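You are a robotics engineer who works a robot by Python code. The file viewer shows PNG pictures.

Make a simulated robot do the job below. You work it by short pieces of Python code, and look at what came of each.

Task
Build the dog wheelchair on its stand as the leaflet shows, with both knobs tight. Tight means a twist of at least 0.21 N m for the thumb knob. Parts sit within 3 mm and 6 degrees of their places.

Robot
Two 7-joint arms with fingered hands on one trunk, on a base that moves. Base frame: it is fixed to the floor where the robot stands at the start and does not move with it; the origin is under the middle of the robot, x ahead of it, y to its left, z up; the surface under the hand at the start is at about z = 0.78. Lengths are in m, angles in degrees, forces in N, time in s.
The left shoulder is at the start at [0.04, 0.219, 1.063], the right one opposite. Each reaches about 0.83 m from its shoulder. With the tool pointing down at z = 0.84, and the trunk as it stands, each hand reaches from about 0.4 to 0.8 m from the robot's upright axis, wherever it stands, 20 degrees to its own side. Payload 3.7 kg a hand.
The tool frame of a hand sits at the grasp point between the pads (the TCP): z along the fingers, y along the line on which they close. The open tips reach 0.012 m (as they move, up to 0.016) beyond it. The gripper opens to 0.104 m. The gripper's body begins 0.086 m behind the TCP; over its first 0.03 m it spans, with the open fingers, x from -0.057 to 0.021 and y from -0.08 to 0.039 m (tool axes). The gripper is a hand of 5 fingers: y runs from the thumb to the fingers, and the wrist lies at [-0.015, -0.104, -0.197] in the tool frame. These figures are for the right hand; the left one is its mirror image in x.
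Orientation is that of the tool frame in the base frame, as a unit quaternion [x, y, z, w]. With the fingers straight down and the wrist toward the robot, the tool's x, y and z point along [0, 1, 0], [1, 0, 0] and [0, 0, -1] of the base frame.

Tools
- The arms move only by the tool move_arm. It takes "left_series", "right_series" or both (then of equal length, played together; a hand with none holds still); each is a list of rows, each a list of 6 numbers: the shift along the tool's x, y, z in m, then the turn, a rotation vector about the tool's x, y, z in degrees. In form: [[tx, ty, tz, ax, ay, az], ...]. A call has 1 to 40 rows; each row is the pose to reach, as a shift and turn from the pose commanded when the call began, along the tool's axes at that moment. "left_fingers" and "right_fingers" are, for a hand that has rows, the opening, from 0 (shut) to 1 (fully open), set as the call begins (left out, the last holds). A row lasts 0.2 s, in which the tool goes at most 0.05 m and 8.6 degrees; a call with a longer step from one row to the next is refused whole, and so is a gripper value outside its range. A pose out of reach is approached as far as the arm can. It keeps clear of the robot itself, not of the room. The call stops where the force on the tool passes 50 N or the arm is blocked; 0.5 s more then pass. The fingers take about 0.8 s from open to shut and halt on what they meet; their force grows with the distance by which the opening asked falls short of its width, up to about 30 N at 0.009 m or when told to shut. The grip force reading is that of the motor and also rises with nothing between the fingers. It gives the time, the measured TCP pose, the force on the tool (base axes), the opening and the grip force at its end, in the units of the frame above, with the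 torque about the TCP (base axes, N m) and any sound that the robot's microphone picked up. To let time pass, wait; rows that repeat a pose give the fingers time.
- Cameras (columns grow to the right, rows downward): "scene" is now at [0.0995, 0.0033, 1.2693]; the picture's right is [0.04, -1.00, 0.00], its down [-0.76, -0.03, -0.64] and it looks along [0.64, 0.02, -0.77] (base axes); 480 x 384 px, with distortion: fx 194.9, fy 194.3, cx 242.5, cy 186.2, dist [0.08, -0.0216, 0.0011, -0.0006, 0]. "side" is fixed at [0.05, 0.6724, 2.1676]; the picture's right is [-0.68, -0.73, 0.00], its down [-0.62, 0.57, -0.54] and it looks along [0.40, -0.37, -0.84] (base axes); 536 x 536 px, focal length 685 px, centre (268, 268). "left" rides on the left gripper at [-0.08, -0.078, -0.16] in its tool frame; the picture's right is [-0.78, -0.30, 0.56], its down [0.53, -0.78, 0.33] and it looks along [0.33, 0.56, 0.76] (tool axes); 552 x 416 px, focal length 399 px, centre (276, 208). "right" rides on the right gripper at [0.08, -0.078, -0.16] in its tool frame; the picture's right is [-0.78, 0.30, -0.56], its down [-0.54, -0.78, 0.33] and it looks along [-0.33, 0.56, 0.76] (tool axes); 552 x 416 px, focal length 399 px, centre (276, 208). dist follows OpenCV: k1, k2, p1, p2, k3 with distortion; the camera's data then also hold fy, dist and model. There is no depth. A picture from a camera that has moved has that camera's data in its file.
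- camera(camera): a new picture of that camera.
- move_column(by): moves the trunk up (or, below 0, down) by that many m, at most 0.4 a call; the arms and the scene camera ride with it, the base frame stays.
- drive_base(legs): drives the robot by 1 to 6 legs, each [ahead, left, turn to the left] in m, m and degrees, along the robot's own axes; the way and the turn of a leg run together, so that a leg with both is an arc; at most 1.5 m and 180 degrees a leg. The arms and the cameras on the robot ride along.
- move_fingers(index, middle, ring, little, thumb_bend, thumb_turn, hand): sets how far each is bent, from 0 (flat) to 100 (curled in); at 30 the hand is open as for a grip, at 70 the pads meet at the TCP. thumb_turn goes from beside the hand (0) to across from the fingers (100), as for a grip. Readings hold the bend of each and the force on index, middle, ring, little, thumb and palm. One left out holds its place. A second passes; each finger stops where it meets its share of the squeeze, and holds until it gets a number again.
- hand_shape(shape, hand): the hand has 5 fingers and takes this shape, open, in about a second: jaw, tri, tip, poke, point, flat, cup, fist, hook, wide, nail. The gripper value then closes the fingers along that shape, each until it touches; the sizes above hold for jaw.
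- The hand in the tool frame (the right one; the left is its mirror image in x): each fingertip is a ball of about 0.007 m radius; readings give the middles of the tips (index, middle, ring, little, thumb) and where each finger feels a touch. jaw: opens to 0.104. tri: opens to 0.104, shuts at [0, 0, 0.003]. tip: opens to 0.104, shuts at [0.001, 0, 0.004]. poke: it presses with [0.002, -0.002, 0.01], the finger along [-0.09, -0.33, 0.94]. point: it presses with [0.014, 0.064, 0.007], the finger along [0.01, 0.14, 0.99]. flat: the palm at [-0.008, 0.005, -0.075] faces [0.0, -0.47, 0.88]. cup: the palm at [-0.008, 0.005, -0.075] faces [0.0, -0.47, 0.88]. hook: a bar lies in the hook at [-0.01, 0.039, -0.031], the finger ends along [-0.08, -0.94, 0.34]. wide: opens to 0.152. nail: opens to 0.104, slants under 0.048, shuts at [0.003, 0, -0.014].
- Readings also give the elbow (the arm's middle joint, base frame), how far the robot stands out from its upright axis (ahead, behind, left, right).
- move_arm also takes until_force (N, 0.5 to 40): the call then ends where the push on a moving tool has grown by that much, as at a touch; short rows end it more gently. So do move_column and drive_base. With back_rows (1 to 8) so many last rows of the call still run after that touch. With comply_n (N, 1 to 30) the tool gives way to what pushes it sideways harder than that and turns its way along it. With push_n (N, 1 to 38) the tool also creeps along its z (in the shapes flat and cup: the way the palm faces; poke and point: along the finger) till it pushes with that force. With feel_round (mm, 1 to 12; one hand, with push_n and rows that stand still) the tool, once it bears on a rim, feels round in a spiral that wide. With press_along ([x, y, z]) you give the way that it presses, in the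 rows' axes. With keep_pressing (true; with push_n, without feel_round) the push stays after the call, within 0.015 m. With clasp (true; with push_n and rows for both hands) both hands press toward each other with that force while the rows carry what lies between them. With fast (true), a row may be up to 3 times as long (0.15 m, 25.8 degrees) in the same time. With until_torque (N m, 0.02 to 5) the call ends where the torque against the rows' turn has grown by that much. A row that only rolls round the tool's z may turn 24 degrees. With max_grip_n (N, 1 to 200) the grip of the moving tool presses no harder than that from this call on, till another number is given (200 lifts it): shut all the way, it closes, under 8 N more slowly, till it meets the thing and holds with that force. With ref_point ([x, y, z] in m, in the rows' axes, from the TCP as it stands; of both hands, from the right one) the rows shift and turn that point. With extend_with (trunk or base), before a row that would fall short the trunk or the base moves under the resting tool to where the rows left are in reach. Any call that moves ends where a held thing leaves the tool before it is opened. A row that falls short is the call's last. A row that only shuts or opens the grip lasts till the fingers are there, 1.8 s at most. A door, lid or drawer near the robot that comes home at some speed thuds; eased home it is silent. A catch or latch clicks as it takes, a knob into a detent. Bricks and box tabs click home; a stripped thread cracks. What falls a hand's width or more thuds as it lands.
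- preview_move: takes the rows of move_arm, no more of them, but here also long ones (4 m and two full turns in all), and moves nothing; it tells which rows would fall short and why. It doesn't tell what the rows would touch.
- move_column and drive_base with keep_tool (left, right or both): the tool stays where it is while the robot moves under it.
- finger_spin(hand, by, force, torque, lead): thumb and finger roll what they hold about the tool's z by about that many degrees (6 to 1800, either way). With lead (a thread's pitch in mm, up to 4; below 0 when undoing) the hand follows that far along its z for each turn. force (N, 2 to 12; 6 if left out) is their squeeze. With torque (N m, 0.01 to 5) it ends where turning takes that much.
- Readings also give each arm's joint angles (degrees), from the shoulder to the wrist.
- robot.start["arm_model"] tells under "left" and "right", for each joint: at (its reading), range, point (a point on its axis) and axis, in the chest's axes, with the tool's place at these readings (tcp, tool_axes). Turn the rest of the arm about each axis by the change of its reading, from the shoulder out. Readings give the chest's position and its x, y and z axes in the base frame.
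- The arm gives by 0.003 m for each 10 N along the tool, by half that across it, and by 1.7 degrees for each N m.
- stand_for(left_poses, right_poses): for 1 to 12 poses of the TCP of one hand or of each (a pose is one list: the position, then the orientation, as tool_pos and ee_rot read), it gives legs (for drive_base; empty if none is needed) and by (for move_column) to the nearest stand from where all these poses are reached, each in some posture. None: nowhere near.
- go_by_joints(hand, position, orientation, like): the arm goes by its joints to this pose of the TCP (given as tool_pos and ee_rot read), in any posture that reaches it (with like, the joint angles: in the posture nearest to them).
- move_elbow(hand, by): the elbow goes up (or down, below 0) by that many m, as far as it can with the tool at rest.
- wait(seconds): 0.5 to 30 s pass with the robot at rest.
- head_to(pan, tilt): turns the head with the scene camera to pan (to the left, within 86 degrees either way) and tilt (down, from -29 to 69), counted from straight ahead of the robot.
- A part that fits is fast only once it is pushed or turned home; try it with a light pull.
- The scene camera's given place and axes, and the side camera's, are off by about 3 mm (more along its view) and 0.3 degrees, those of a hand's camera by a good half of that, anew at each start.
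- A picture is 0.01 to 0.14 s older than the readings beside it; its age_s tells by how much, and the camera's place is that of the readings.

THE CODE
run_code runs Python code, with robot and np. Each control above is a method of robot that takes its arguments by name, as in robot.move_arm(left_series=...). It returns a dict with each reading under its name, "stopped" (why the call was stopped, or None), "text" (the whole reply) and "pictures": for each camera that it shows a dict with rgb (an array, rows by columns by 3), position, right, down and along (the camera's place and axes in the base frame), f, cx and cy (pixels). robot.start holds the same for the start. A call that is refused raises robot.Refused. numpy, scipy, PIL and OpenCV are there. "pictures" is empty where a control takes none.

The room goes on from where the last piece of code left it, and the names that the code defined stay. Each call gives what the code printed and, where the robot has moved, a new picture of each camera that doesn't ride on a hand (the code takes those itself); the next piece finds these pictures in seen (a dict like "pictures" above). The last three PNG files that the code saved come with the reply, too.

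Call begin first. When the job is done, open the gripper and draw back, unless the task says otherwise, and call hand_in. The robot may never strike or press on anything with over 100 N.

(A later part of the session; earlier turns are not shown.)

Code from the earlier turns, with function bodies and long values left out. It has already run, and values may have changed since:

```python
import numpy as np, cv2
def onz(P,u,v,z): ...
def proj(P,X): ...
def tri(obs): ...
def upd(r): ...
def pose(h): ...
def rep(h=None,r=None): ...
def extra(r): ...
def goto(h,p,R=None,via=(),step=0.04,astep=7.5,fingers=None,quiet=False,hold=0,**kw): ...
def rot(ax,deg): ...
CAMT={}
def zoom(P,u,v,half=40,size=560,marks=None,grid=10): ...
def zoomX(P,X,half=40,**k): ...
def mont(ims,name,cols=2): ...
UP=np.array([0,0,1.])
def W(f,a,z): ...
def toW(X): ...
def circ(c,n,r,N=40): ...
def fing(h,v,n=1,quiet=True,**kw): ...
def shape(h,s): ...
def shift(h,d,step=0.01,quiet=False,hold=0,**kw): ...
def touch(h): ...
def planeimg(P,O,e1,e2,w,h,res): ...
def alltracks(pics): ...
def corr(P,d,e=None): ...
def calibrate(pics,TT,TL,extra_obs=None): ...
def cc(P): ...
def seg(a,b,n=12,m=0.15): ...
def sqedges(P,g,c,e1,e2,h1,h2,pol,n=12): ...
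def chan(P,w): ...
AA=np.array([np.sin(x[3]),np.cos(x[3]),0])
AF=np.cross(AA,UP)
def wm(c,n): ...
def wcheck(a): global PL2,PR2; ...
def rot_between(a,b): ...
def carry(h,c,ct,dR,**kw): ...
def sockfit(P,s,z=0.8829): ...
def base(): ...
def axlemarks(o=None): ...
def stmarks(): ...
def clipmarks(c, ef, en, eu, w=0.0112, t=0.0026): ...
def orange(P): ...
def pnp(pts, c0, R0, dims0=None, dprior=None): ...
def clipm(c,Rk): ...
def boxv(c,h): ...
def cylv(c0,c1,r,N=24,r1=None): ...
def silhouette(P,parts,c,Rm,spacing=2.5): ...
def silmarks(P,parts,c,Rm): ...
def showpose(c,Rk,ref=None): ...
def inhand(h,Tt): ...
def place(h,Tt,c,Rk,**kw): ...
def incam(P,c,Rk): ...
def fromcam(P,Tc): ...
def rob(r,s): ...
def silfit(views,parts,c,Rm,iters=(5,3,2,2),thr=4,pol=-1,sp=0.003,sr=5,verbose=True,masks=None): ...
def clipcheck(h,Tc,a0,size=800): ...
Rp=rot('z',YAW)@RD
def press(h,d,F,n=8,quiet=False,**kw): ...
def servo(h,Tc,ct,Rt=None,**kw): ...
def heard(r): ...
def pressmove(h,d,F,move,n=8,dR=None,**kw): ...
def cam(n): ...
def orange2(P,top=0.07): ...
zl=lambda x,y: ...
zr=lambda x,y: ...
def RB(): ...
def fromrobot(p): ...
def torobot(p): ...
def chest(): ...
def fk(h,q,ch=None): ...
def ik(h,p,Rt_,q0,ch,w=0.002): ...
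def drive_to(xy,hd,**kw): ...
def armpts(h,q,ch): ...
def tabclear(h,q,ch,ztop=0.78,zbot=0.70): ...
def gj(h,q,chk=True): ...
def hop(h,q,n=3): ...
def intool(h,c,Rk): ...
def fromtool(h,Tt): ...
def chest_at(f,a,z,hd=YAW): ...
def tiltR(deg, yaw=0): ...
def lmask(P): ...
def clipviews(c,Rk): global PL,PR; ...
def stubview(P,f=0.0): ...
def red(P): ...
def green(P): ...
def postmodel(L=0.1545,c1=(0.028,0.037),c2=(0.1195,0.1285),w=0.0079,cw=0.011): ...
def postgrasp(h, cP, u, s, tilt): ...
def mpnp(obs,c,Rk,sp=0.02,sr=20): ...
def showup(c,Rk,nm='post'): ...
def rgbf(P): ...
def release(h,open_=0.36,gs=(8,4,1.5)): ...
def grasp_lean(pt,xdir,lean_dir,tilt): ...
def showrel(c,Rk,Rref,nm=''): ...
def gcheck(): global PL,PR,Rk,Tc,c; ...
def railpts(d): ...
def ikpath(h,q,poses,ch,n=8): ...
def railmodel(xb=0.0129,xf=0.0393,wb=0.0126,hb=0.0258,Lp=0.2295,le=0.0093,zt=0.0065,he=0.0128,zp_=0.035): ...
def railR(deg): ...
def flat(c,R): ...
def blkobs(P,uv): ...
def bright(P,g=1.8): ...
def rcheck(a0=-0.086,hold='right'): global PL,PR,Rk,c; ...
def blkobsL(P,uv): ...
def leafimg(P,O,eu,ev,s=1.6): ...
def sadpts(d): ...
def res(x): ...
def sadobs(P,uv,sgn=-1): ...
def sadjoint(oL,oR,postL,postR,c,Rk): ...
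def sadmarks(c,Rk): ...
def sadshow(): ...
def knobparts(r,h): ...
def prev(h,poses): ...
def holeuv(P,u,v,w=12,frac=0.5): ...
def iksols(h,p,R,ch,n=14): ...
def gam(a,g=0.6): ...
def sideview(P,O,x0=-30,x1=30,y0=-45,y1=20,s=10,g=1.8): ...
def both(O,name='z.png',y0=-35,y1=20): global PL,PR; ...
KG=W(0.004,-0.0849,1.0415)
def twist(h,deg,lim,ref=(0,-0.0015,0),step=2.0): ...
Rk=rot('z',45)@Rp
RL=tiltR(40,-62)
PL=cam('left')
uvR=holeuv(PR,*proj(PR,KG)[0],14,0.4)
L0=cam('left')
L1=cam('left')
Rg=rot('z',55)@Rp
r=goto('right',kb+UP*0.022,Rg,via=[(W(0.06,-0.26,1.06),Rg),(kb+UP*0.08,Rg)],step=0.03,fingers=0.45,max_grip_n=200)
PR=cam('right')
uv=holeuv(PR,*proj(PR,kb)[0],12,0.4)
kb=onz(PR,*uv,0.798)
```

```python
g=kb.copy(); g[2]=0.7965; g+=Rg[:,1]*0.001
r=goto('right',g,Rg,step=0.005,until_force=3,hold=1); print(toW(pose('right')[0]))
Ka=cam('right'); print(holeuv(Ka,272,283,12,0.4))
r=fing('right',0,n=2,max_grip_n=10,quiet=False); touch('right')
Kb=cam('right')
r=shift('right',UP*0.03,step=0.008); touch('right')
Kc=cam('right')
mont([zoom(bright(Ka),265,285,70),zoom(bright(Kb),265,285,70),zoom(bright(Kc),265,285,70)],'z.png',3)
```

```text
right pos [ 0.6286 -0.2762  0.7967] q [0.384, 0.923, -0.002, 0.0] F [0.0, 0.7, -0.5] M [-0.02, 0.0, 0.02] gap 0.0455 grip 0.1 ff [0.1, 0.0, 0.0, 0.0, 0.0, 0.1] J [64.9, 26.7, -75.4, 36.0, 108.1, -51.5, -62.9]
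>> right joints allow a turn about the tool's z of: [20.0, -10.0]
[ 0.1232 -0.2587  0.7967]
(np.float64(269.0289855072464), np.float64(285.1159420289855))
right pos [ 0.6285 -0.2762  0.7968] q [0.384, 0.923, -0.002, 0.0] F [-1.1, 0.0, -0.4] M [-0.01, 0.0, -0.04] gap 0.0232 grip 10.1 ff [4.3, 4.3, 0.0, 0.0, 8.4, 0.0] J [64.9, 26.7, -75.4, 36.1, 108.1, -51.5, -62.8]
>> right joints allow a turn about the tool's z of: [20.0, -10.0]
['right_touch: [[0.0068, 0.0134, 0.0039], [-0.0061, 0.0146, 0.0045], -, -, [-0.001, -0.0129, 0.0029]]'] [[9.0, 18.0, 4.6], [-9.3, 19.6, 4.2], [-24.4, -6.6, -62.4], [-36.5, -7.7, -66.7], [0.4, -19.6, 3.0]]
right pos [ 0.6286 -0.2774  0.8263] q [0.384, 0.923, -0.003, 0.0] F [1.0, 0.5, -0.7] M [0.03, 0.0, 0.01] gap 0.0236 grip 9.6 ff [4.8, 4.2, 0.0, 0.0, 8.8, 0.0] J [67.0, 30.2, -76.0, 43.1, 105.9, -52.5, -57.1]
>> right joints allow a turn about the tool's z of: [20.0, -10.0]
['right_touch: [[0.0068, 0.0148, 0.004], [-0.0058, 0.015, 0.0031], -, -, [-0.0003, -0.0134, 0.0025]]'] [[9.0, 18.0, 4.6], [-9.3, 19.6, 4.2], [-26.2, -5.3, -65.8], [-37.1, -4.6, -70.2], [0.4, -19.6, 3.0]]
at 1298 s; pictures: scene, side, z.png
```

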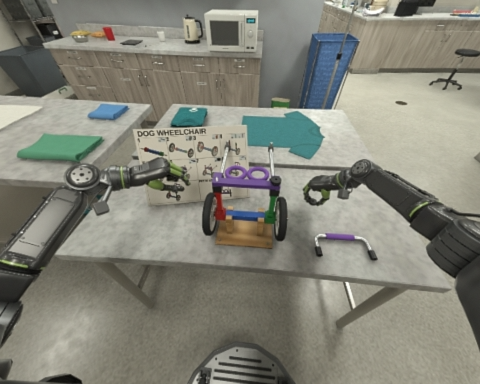

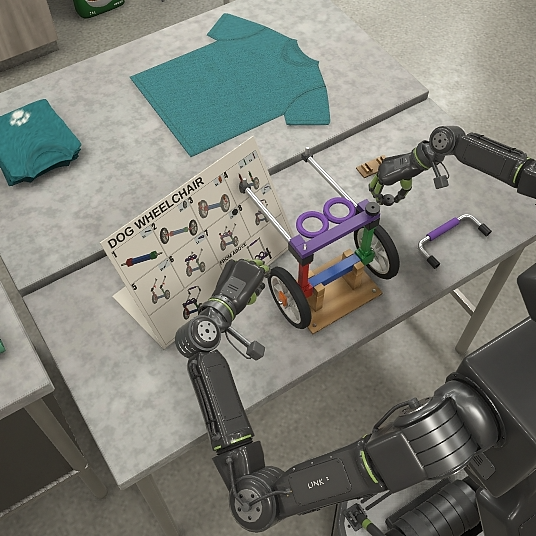

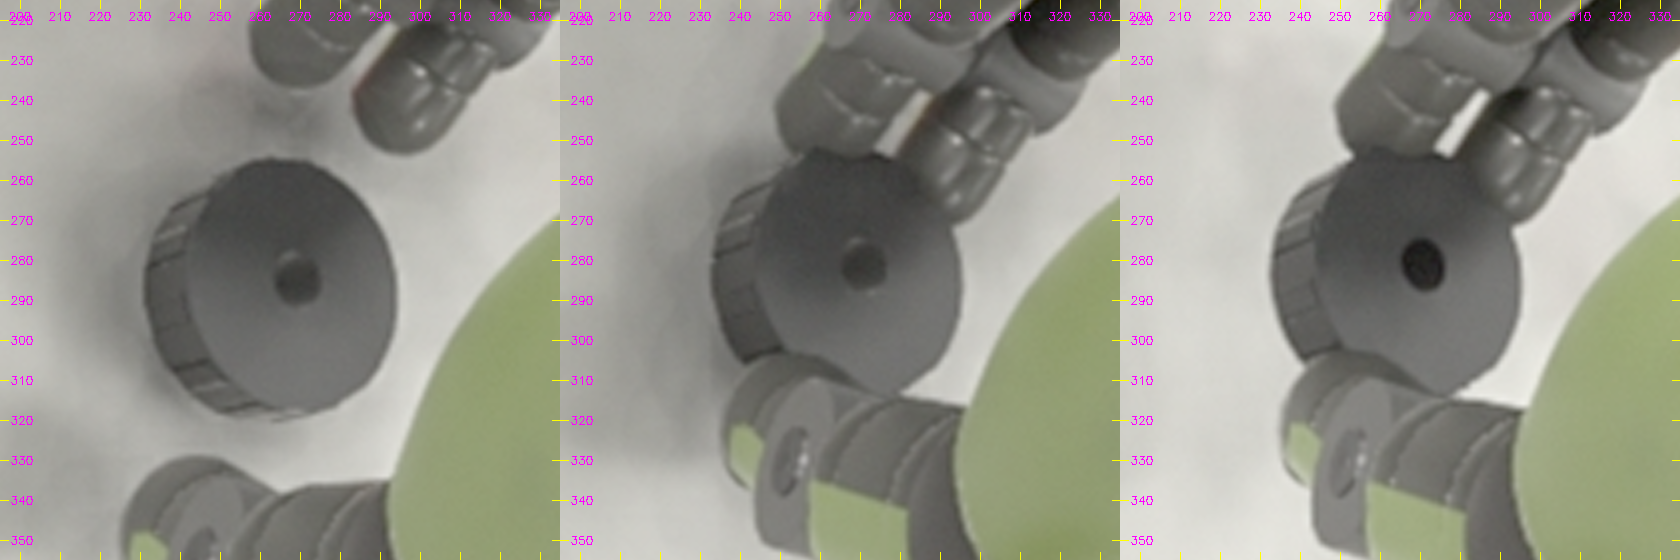

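```python
SR=W(0.004,0.084,1.035)
RL=tiltR(53,-72); pL=W(0.035,0.21,1.068)
r=goto('left',pL,RL,step=0.025)
Rk=rot('z',45)@Rp
r=goto('right',SR+UP*0.033,Rk,via=[(W(0.09,-0.25,1.05),Rg),(W(0.03,-0.16,1.10),Rk),(W(0.004,0.04,1.095),Rk)],step=0.03,hold=1)
both(SR,y0=-45,y1=20)
```

```text
left pos [0.6227 0.1987 1.0682] q [0.891, 0.061, 0.032, 0.448] F [0.1, 0.0, -0.1] M [-0.01, -0.04, 0.04] gap 0.0094 grip 0.1 ff [0.0, 0.0, 0.0, 0.0, 0.0, 0.0] J [37.5, 39.6, -8.2, 73.6, 124.3, -77.0, -70.2]
>> left joints allow a turn about the tool's z of: [100.0, -60.0]
right pos [0.5695 0.0818 1.0704] q [0.462, 0.887, 0.001, 0.001] F [0.7, 0.7, 0.3] M [0.01, 0.02, 0.01] gap 0.0233 grip 9.9 ff [4.7, 4.4, 0.1, 0.0, 8.8, 0.0] J [97.1, 9.2, -87.9, 84.5, 76.5, -62.0, 34.5]
>> right joints allow a turn about the tool's z of: [100.0, -80.0]
at 1304 s; pictures: scene, side, z.png
```

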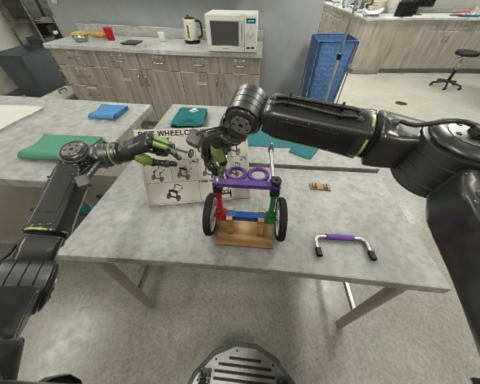

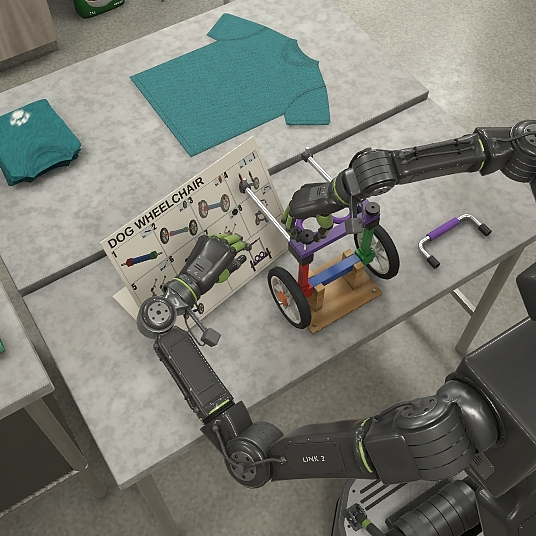

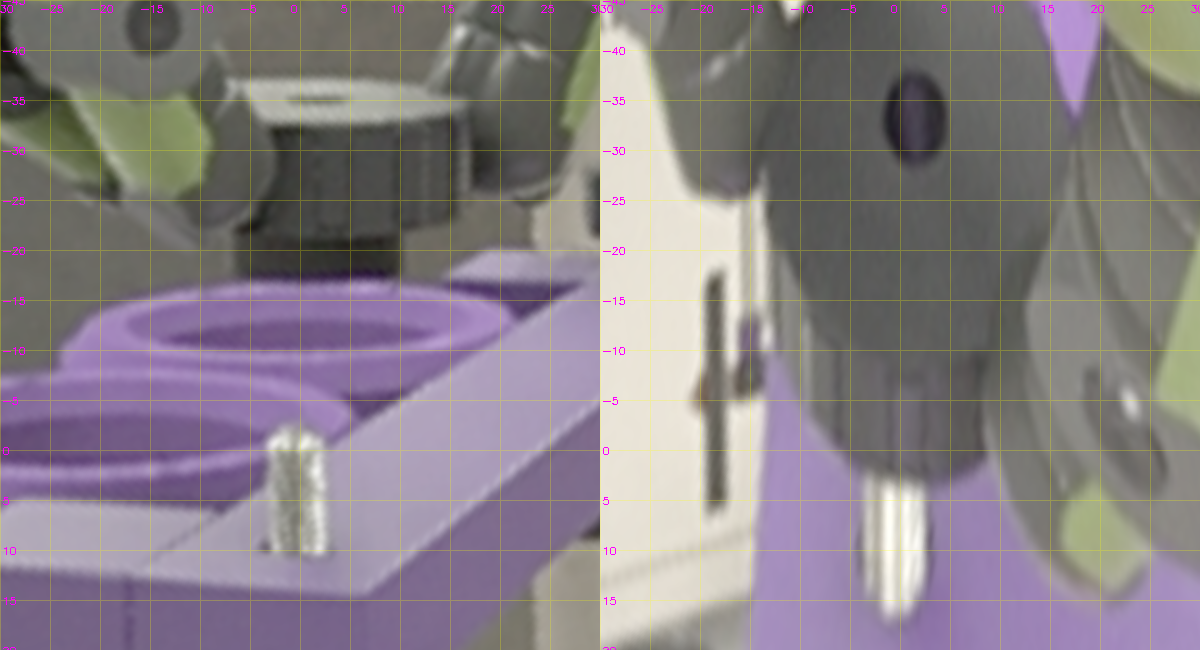

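```python
r=shift('right',AF*0.0014+AA*0.0017-UP*0.0115,step=0.004,hold=1)
both(SR)
```

```text
right pos [0.5709 0.0828 1.0594] q [0.46, 0.888, 0.002, 0.001] F [0.0, -0.4, 0.3] M [0.01, -0.02, 0.02] gap 0.0233 grip 10.3 ff [4.7, 4.3, 0.0, 0.0, 8.7, 0.0] J [96.0, 9.0, -88.5, 84.4, 75.3, -61.1, 34.8]
>> right joints allow a turn about the tool's z of: [100.0, -80.0]
at 1306 s; pictures: scene, side, z.png
```

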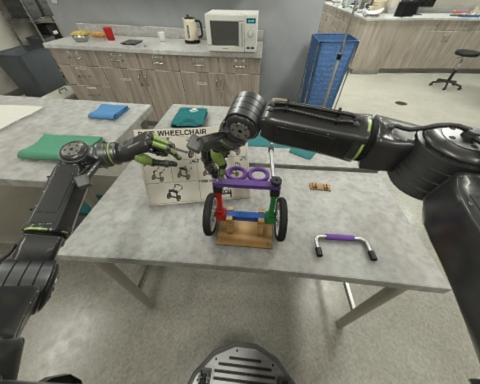

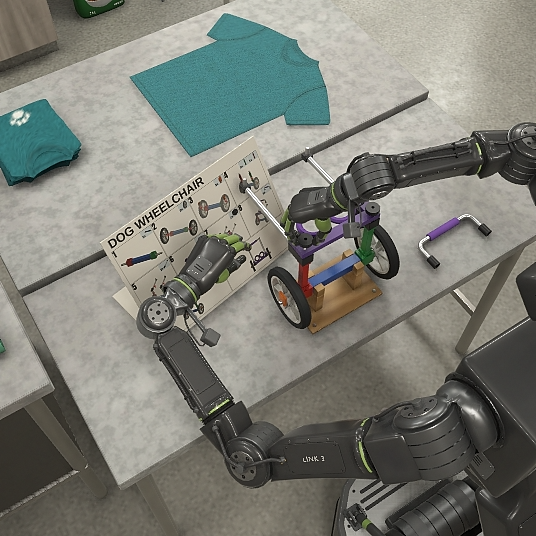

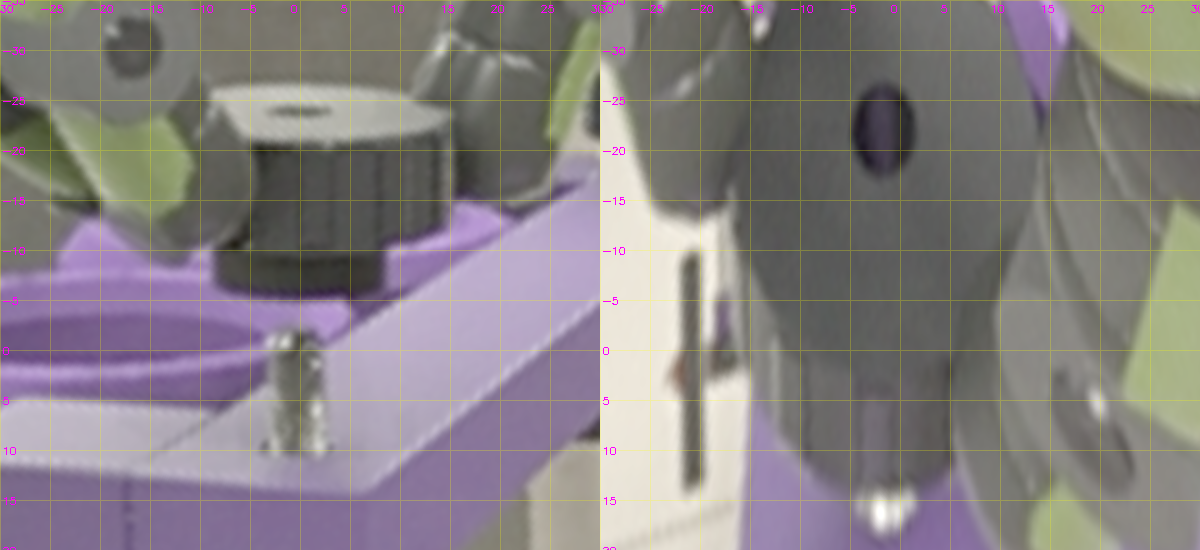

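```python
z0=pose('right')[0][2]
r=shift('right',-UP*0.014+AF*0.0002,step=0.001,until_force=2); print('dz',pose('right')[0][2]-z0)
r=press('right',-UP,2.5,n=6); print('dz',pose('right')[0][2]-z0)
both(SR)
```

```text
right pos [0.5714 0.0835 1.0461] q [0.46, 0.888, 0.001, 0.001] F [0.4, -0.3, 1.8] M [0.0, 0.02, -0.02] gap 0.023 grip 9.4 ff [4.9, 4.3, 0.1, 0.0, 8.6, 0.1] J [94.7, 9.0, -89.1, 84.6, 73.9, -60.3, 35.3]
STOPPED stopped in row 15 (right hand): the force on the tool changed by as much as was asked; the commanded pose now lies on the row's line, as far along as the tool got
>> right joints allow a turn about the tool's z of: [100.0, -80.0] | stopped in row 15 (right hand): the force on the tool changed by as much as was asked; the commanded pose now lies on the row's line, as far along as the tool got
dz -0.013299999999999867
right pos [0.5711 0.0835 1.0459] q [0.46, 0.888, 0.002, 0.001] F [-0.8, 1.0, 2.4] M [0.0, 0.02, 0.0] gap 0.023 grip 9.7 ff [5.0, 4.3, 0.1, 0.1, 8.8, 0.1] J [94.7, 9.0, -89.1, 84.7, 73.8, -60.3, 35.3]
>> right joints allow a turn about the tool's z of: [100.0, -80.0]
moved [-0.0003 -0.0001 -0.0002]
dz -0.013499999999999845
at 1311 s; pictures: scene, side, z.png
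```

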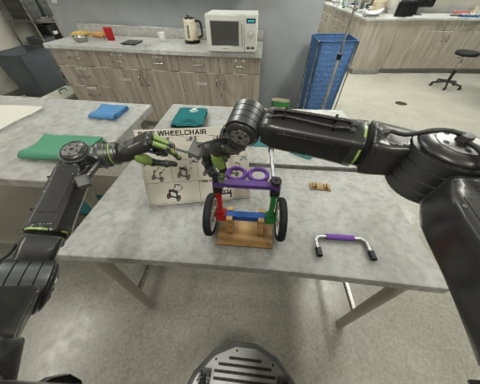

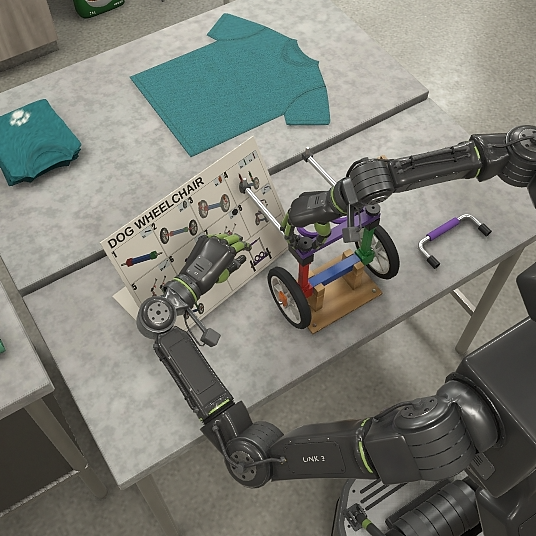

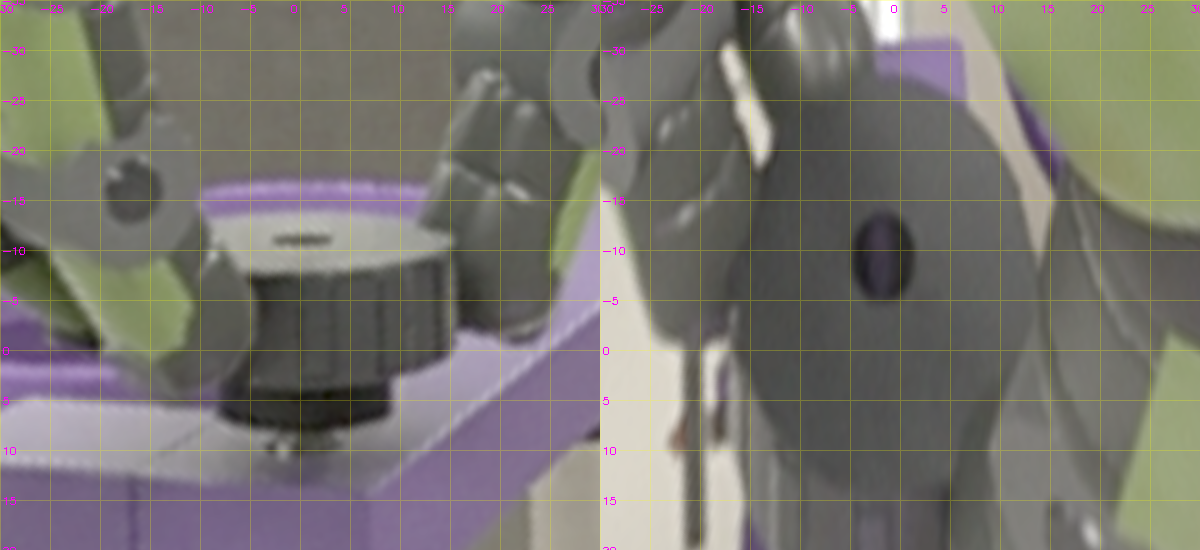

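```python
r=fing('right',0.42,n=3); print(heard(r), r['right_force'])
r=shift('right',UP*0.018,step=0.008,quiet=True)
shape('right','tip'); fing('right',0.40,n=3,max_grip_n=200)
Rk=rot('z',60)@Rp
r=goto('right',pose('right')[0],Rk,hold=1)
PL=cam('left'); PR=cam('right')
uvR=holeuv(PR,*proj(PR,SR+UP*0.01)[0],14,0.4); uvL=holeuv(PL,*proj(PL,SR+UP*0.011)[0],4,0.5)
X,e=tri([(PR,*uvR),(PL,*uvL)]); print(toW(X),e,toW(onz(PR,*uvR,1.045)))
KR=onz(PR,*uvR,1.045)
r=goto('right',KR+UP*0.0003,Rk,step=0.005,hold=1,until_force=3)
both(SR); print(holeuv(PR,270,284,12,0.4))
```

```text
[] [-0.5, 0.0, 0.0]
right pos [0.5712 0.0844 1.0623] q [0.343, 0.939, -0.002, 0.001] F [-0.5, -0.4, -0.6] M [-0.03, 0.01, -0.03] gap 0.0397 grip 0.0 ff [0.1, 0.0, 0.0, 0.0, 0.0, 0.1] J [93.3, 9.2, -84.2, 79.9, 84.6, -60.4, 12.1]
>> right joints allow a turn about the tool's z of: [110.0, -60.0]
[0.0044 0.0851 1.0435] [0.0012 0.0012] [0.0049 0.0852 1.045 ]
right pos [0.5732 0.0822 1.0454] q [0.344, 0.939, -0.002, 0.0] F [0.0, -1.4, -0.1] M [0.02, 0.01, 0.02] gap 0.0397 grip 0.0 ff [0.1, 0.0, 0.0, 0.0, 0.0, 0.0] J [91.6, 9.4, -85.0, 80.0, 83.1, -59.1, 12.2]
>> right joints allow a turn about the tool's z of: [110.0, -60.0]
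(np.float64(267.94117647058823), np.float64(278.1764705882353))
at 1319 s; pictures: scene, side, z.png
```

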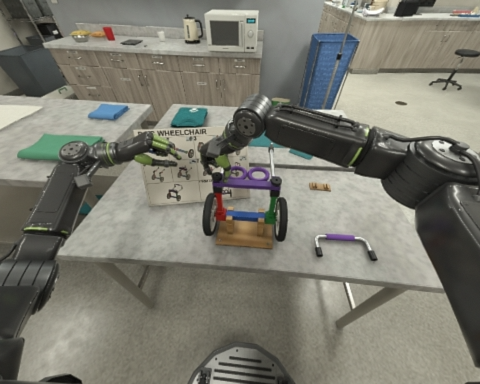

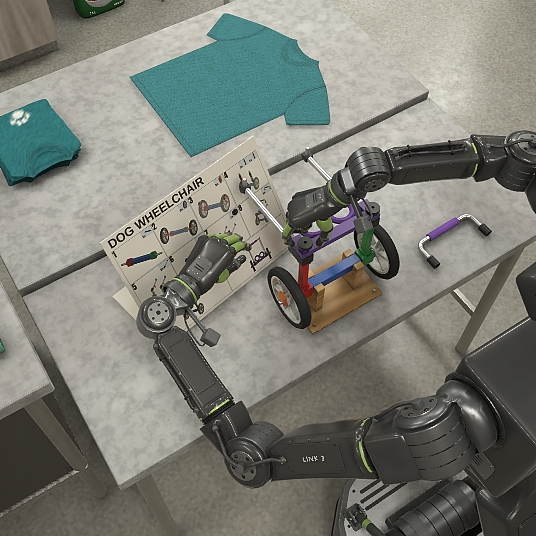

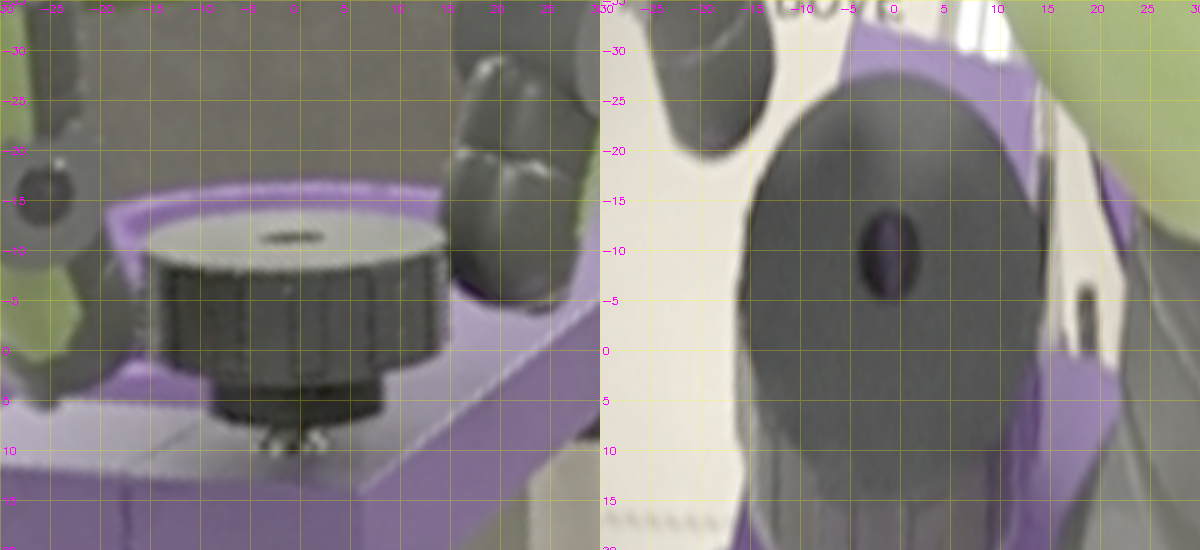

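```python
p,R=pose('right')
uv=holeuv(PR,270,284,12,0.4); c_=R.T@(onz(PR,*uv,p[2]-0.0003)-p); print(c_)
r=shift('right',R@np.array([c_[0],c_[1]+0.0004,0.0008]),hold=1,quiet=True)
PR=cam('right'); print(holeuv(PR,270,284,12,0.4))
r=upd(robot.finger_spin(hand='right',by=720,lead=1.2,torque=0.10,force=6)); rep('right'); extra(r)
both(SR)
```

```text
[0.0035 0.0004 0.0003]
(np.float64(276.225), np.float64(282.725))
right pos [0.5704 0.0859 1.042 ] q [0.344, 0.939, 0.001, -0.002] F [-0.2, 0.5, -0.1] M [0.01, -0.02, 0.0] gap 0.0289 grip 0.0 ff [0.0, 0.0, 0.0, 0.0, 0.0, 0.0] J [91.1, 9.3, -85.0, 80.4, 82.6, -58.7, 12.9]
>> fingers rolled: 722.0 | strokes: 18
at 1358 s; pictures: scene, side, z.png
```

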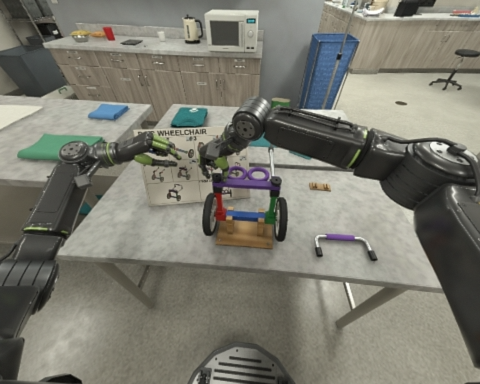

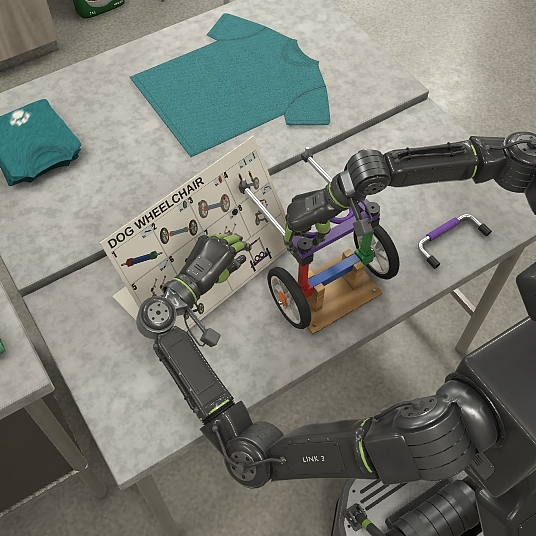

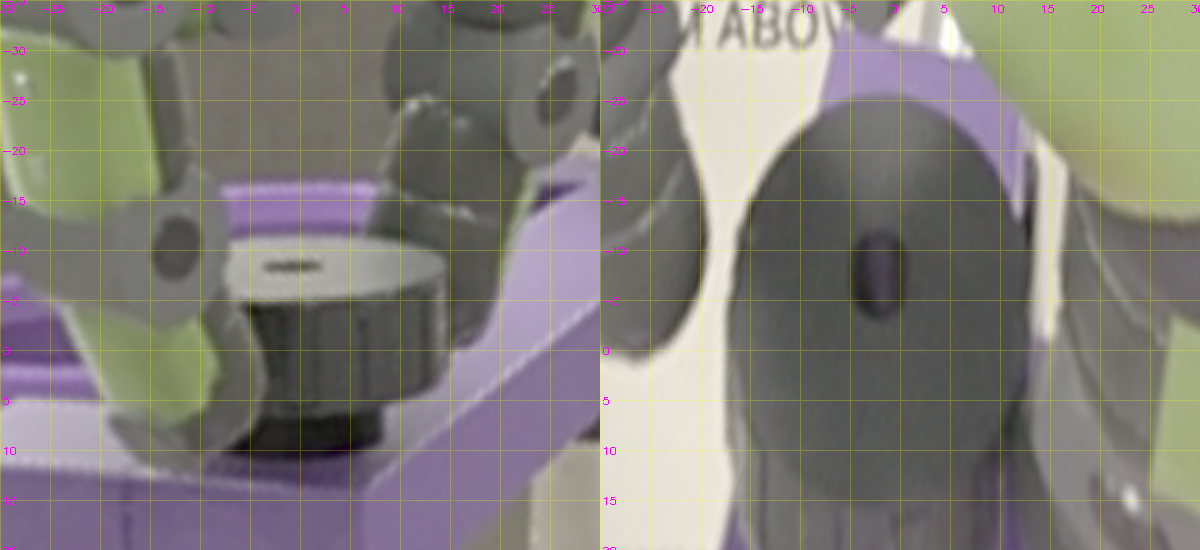

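```python
r=fing('right',0.40,n=2); touch('right')
PR=cam('right'); uv=holeuv(PR,274,283,12,0.4); print(uv)
c,M=CAMT['right']; 
def toolxy(uv,z):
    d=M@np.array([(uv[0]-276)/399,(uv[1]-208)/399,1]); return c+d*(z-c[2])/d[2]
p,R=pose('right'); print([ (R.T@(onz(PR,*uv,p[2]-z)-p)*1000).round(1) for z in (-0.001,0,0.001)], proj(PR,p), toW(p))
both(SR)
```

```text
[] [[-0.4, 26.3, 4.2], [-8.2, -3.6, -47.4], [-24.7, -7.5, -55.0], [-35.9, -8.6, -61.6], [-1.0, -29.2, 2.7]]
(np.float64(274.2857142857143), np.float64(282.5952380952381))
[array([-0.5,  0.5, -1. ]), array([-1.,  1., -0.]), array([-1.6,  1.5,  1. ])] [[271.9962 283.353 ]] [0.0021 0.0871 1.0419]
at 1359 s; pictures: scene, side, z.png
```

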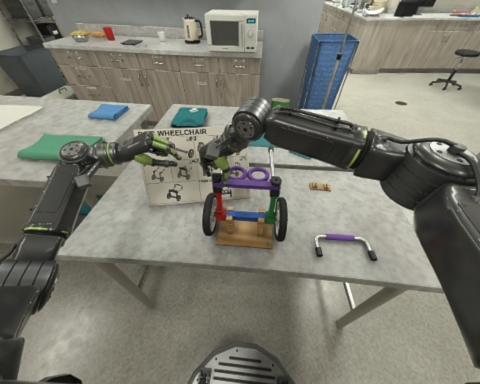

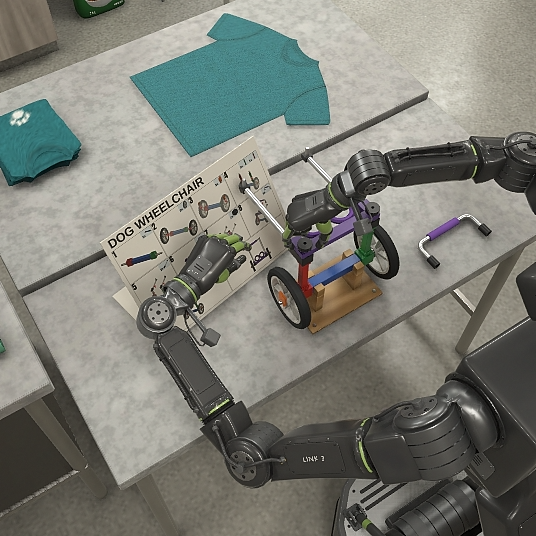

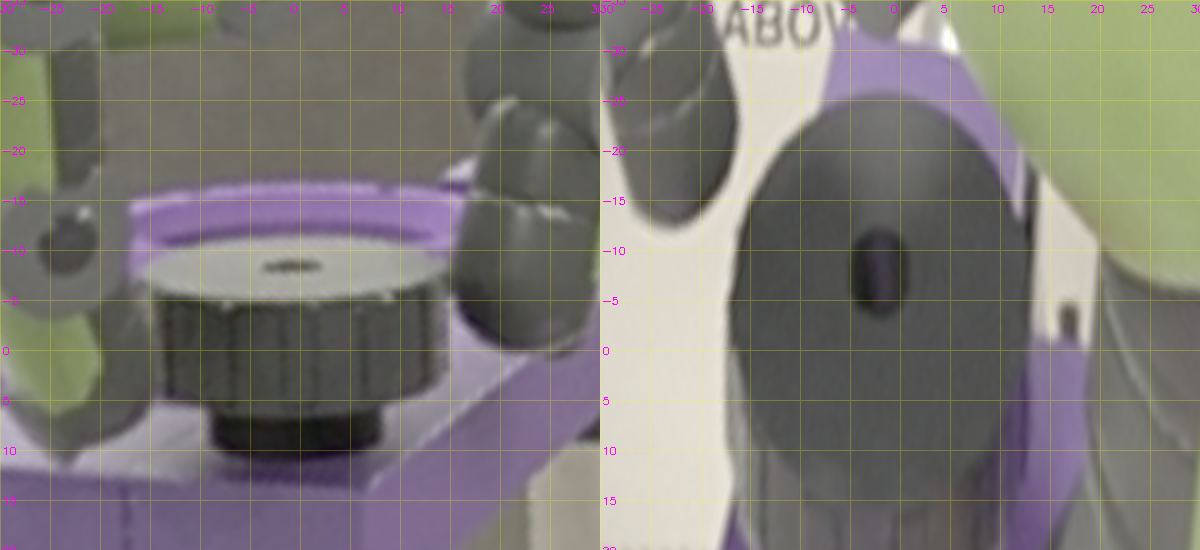

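```python
r=shift('right',AF*0.0012,hold=1,quiet=True)
r=upd(robot.finger_spin(hand='right',by=480,lead=1.0,torque=0.06,force=6)); rep('right'); extra(r)
both(SR)
```

```text
right pos [0.5706 0.0867 1.0407] q [0.344, 0.939, 0.001, -0.002] F [-0.6, -0.3, 0.5] M [0.0, 0.02, -0.02] gap 0.0314 grip 0.1 ff [0.1, 0.1, 0.1, 0.0, 0.0, 0.0] J [91.0, 9.3, -85.1, 80.2, 82.5, -58.6, 12.7]
STOPPED the twist at the wrist rose to the torque asked for
>> fingers rolled: 351.0 | strokes: 9 | stopped: the twist at the wrist rose to the torque asked for
at 1380 s; pictures: scene, side, z.png
```

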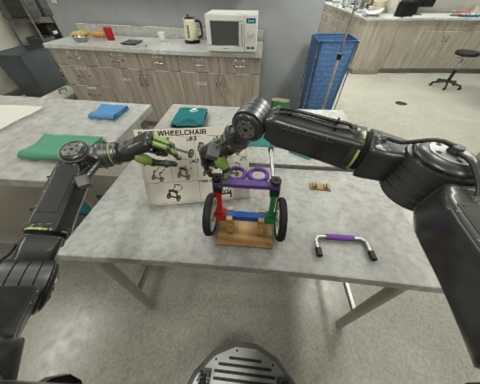

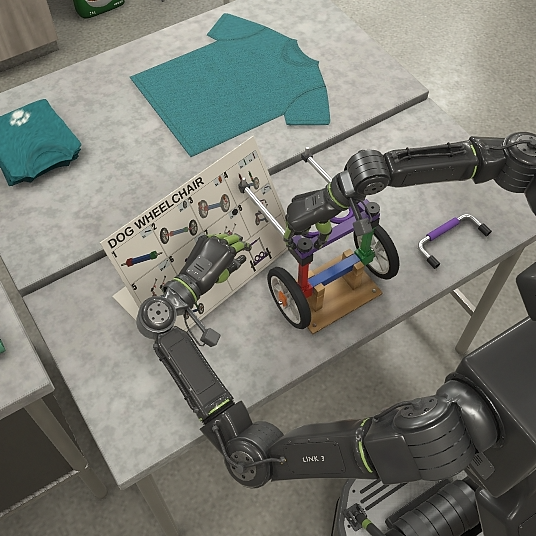

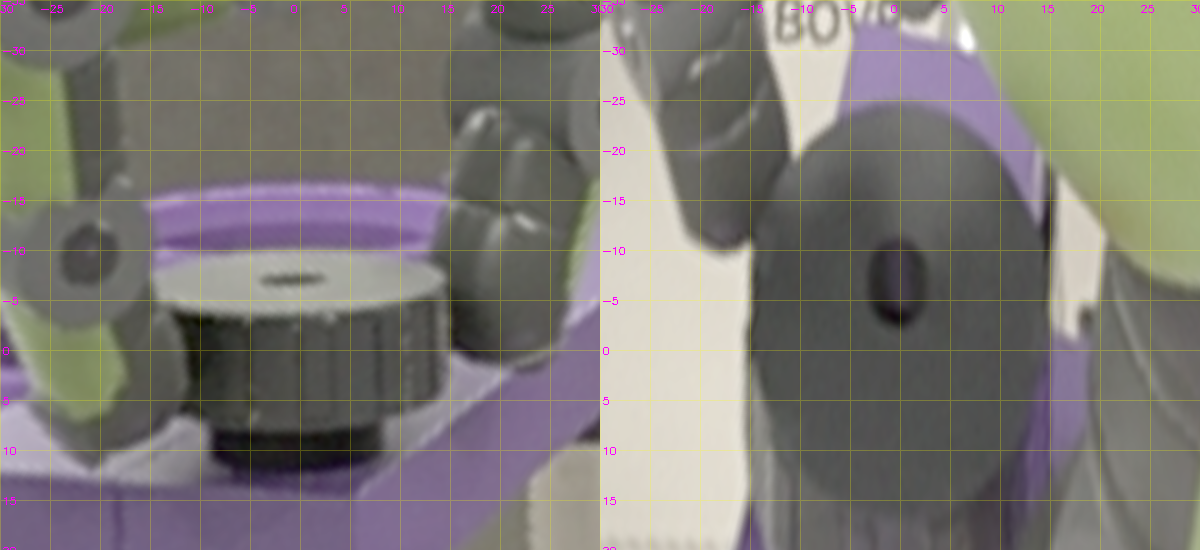

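```python
r=fing('right',0.45,n=2)
r=shift('right',UP*0.02,step=0.008,quiet=True)
Rk=rot('z',90)@Rp
r=goto('right',pose('right')[0],Rk)
shape('right','tri'); fing('right',0.42,n=3,max_grip_n=200)
PL=cam('left'); PR=cam('right')
uvR=holeuv(PR,*proj(PR,SR+UP*0.006)[0],14,0.4); uvL=holeuv(PL,*proj(PL,SR+UP*0.007)[0],4,0.5)
X,e=tri([(PR,*uvR),(PL,*uvL)]); print(toW(X),e,toW(onz(PR,*uvR,1.0412)))
KR=onz(PR,*uvR,1.0412)
r=goto('right',KR+Rk[:,1]*0.0007-UP*0.0005,Rk,step=0.005,hold=1,until_force=3)
PR=cam('right'); print(holeuv(PR,270,284,12,0.4))
mont([zoomX(bright(PR),KR,60)],'z.png',1)
```

```text
right pos [0.5708 0.0864 1.0623] q [0.088, 0.996, -0.001, 0.001] F [0.5, 0.0, -1.5] M [0.02, 0.0, -0.04] gap 0.0469 grip 0.1 ff [0.0, 0.0, 0.1, 0.1, 0.0, 0.1] J [88.8, 4.1, -75.9, 63.7, 102.0, -70.3, -33.2]
>> right joints allow a turn about the tool's z of: [140.0, -30.0]
[0.0038 0.0844 1.0432] [0.0007 0.0007] [0.004  0.0849 1.0412]
right pos [0.5731 0.0825 1.0402] q [0.09, 0.996, 0.002, -0.001] F [-0.3, -0.2, 0.2] M [-0.02, 0.02, 0.01] gap 0.0449 grip 0.0 ff [0.0, 0.0, 0.0, 0.0, 0.0, 0.1] J [87.4, 5.3, -78.5, 64.5, 102.9, -67.3, -34.3]
>> right joints allow a turn about the tool's z of: [140.0, -40.0]
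(np.float64(271.0952380952381), np.float64(275.5238095238095))
at 1388 s; pictures: scene, side, z.png
```

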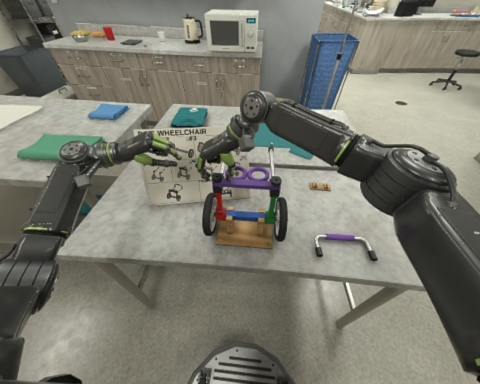

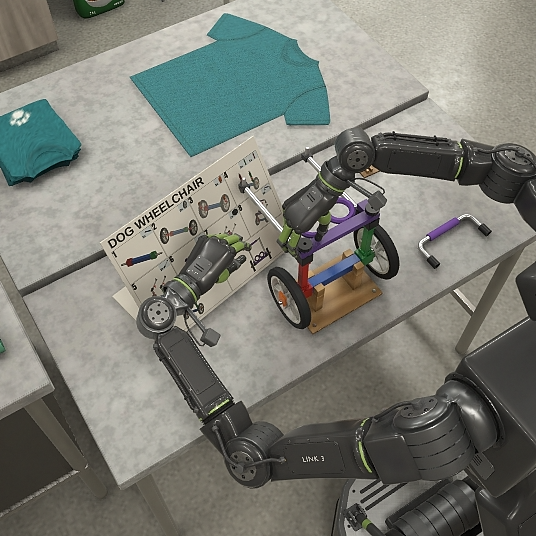

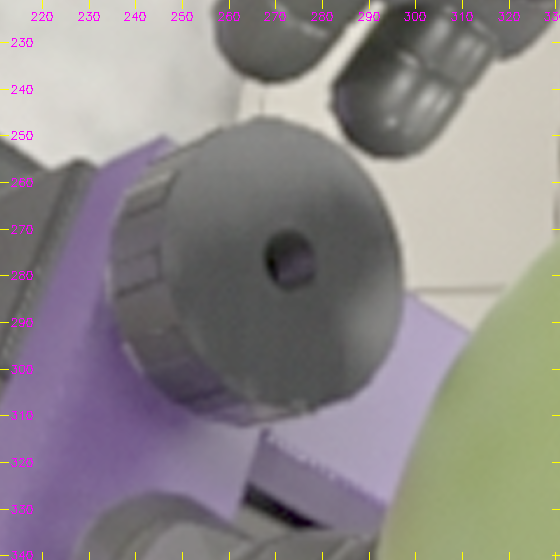

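```python
p,R=pose('right'); c_=R.T@(onz(PR,273,276.5,p[2]+0.001)-p); print(c_*1000)
r=shift('right',R@np.array([c_[0],c_[1]+0.0005,0.0]),hold=1,quiet=True)
PR=cam('right'); Pa=PR
r=fing('right',0,n=2,max_grip_n=8,quiet=False); touch('right')
r=fing('right',0,n=3,max_grip_n=24,quiet=False); touch('right')
PR=cam('right')
mont([zoom(bright(Pa),265,286,60),zoom(bright(PR),265,286,60)],'z.png')
```

```text
[ 1.0439  2.6949 -0.9873]
right pos [0.5716 0.0857 1.04  ] q [0.09, 0.996, 0.002, -0.001] F [-0.2, -0.9, 0.5] M [0.02, -0.04, 0.0] gap 0.025 grip 5.5 ff [1.2, 2.0, 0.1, 0.0, 2.7, 0.0] J [87.4, 4.7, -78.5, 64.2, 102.7, -67.2, -34.0]
>> right joints allow a turn about the tool's z of: [140.0, -30.0]
['right_touch: [[0.0065, 0.0107, 0.0041], [-0.0069, 0.0118, 0.0034], -, -, [-0.0011, -0.0175, 0.0033]]'] [[8.4, 17.8, 3.9], [-8.1, 16.4, 4.1], [-24.9, -6.9, -57.4], [-35.6, -7.5, -64.7], [0.8, -22.8, 3.6]]
right pos [0.5712 0.0858 1.0398] q [0.09, 0.996, 0.002, -0.001] F [-1.5, -0.2, -0.1] M [0.01, 0.01, 0.01] gap 0.0223 grip 17.1 ff [7.6, 8.7, 0.1, 0.1, 14.5, 0.1] J [87.4, 4.7, -78.5, 64.2, 102.7, -67.2, -34.1]
>> right joints allow a turn about the tool's z of: [140.0, -30.0]
['right_touch: [[0.0061, 0.0111, 0.0038], [-0.007, 0.0115, 0.0042], -, -, [-0.0011, -0.0156, 0.003]]'] [[8.5, 15.1, 4.2], [-8.6, 16.4, 4.5], [-24.4, -5.8, -63.3], [-36.8, -5.6, -69.7], [1.5, -20.8, 3.1]]
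at 1391 s; pictures: scene, side, z.png
```

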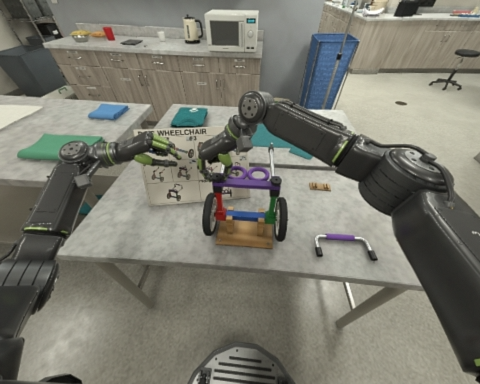

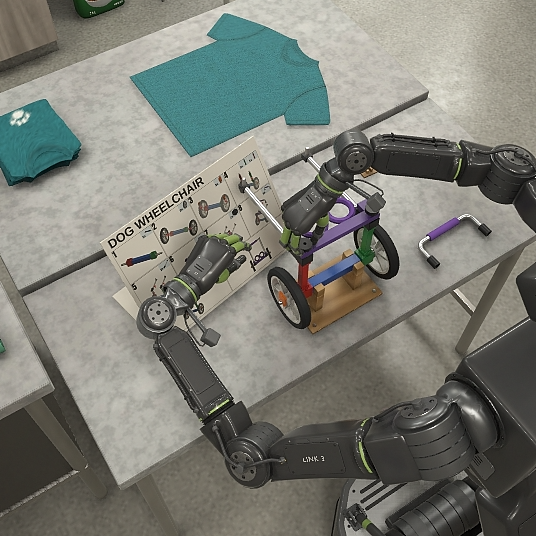

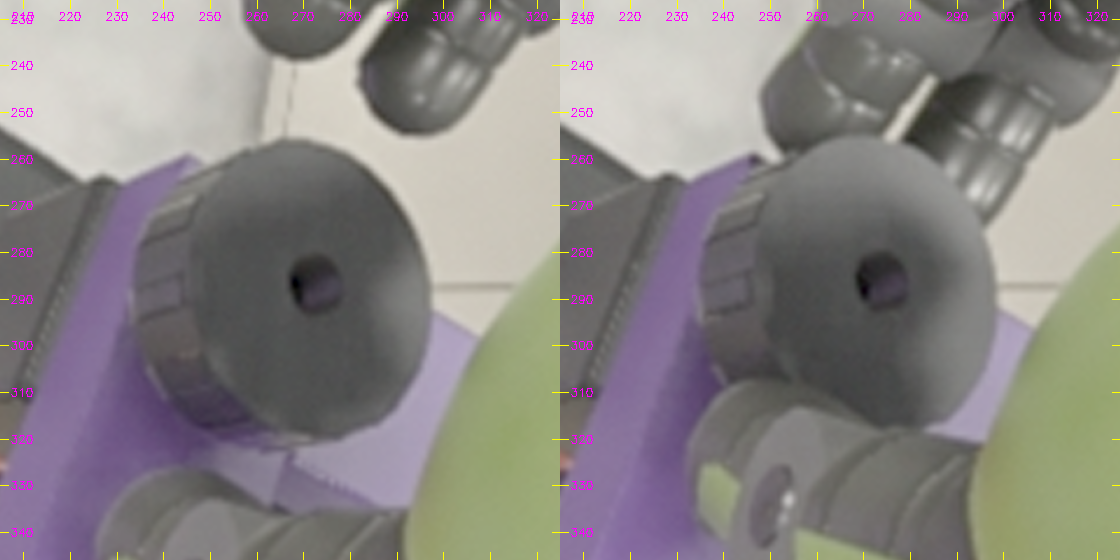

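```python
r=press('right',-UP,4,n=6)
r=upd(robot.wait(seconds=1)); print(r['right_force'],r['right_moment']); M0=r['right_moment'][2]
ims=[]; tot=0
for i in range(12):
    m=r['right_moment'][2]
    d=8 if m<0.2 else 5
    r=twist('right',d,0.15,step=2); tot+=d; P=cam('right'); ims.append(zoom(bright(P),265,286,60))
    if r['right_moment'][2]>0.285 or tot>80: break
r=upd(robot.wait(seconds=1.5)); print(r['right_force'],r['right_moment'])
mont(ims[-4:],'z.png')
```

```text
right pos [0.5708 0.0864 1.0398] q [0.09, 0.996, 0.002, 0.0] F [-1.3, -0.3, 4.2] M [-0.02, 0.01, -0.06] gap 0.0183 grip 23.9 ff [8.6, 12.6, 0.0, 0.0, 21.9, 0.0] J [87.3, 4.5, -78.4, 64.0, 102.6, -67.1, -34.1]
>> right joints allow a turn about the tool's z of: [140.0, -30.0]
moved [-0.0005  0.0005  0.    ]
[-1.9, -0.6, 4.1] [-0.02, 0.03, -0.03]
yaw 82.1 F [-0.1, 1.9, 3.5] M [0.01, -0.01, 0.04] ff [10.9, 14.8, 0.1, 0.1, 22.7, 0.0]  [] []
yaw 74.8 F [-3.3, 0.9, 3.4] M [-0.02, -0.01, 0.15] ff [11.3, 11.7, 0.0, 0.1, 21.2, 0.1]  [] []
yaw 66.8 F [-3.3, 3.4, 3.2] M [0.01, -0.02, 0.15] ff [12.0, 13.5, 0.1, 0.0, 22.8, 0.0]  [] []
yaw 58.5 F [-3.2, 1.8, 3.3] M [-0.01, 0.02, 0.19] ff [12.0, 10.9, 0.1, 0.0, 21.8, 0.0]  [] []
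yaw 50.5 F [-2.5, 1.7, 2.7] M [0.03, 0.0, 0.18] ff [11.9, 11.2, 0.1, 0.0, 21.8, 0.1]  [] []
yaw 42.8 F [-0.6, 3.7, 1.2] M [0.02, 0.03, 0.21] ff [14.1, 12.4, 0.0, 0.1, 21.3, 0.1]  [] []
yaw 37.6 F [-1.3, 4.3, 1.5] M [0.04, -0.03, 0.2] ff [14.0, 11.9, 0.0, 0.0, 21.9, 0.1]  [] []
yaw 32.7 F [-1.0, 3.4, 1.5] M [0.01, -0.03, 0.28] ff [14.1, 13.1, 0.1, 0.0, 22.2, 0.0]  [] []
yaw 27.4 F [-0.3, 2.6, 1.5] M [0.03, 0.01, 0.28] ff [15.0, 13.3, 0.1, 0.0, 22.9, 0.0]  [] []
yaw 22.8 F [0.7, 1.4, 3.4] M [0.0, -0.05, 0.29] ff [17.0, 13.2, 0.0, 0.0, 24.0, 0.0]  [] []
[0.0, 1.9, 3.7] [0.0, 0.05, 0.29]
at 1410 s; pictures: scene, side, z.png
```

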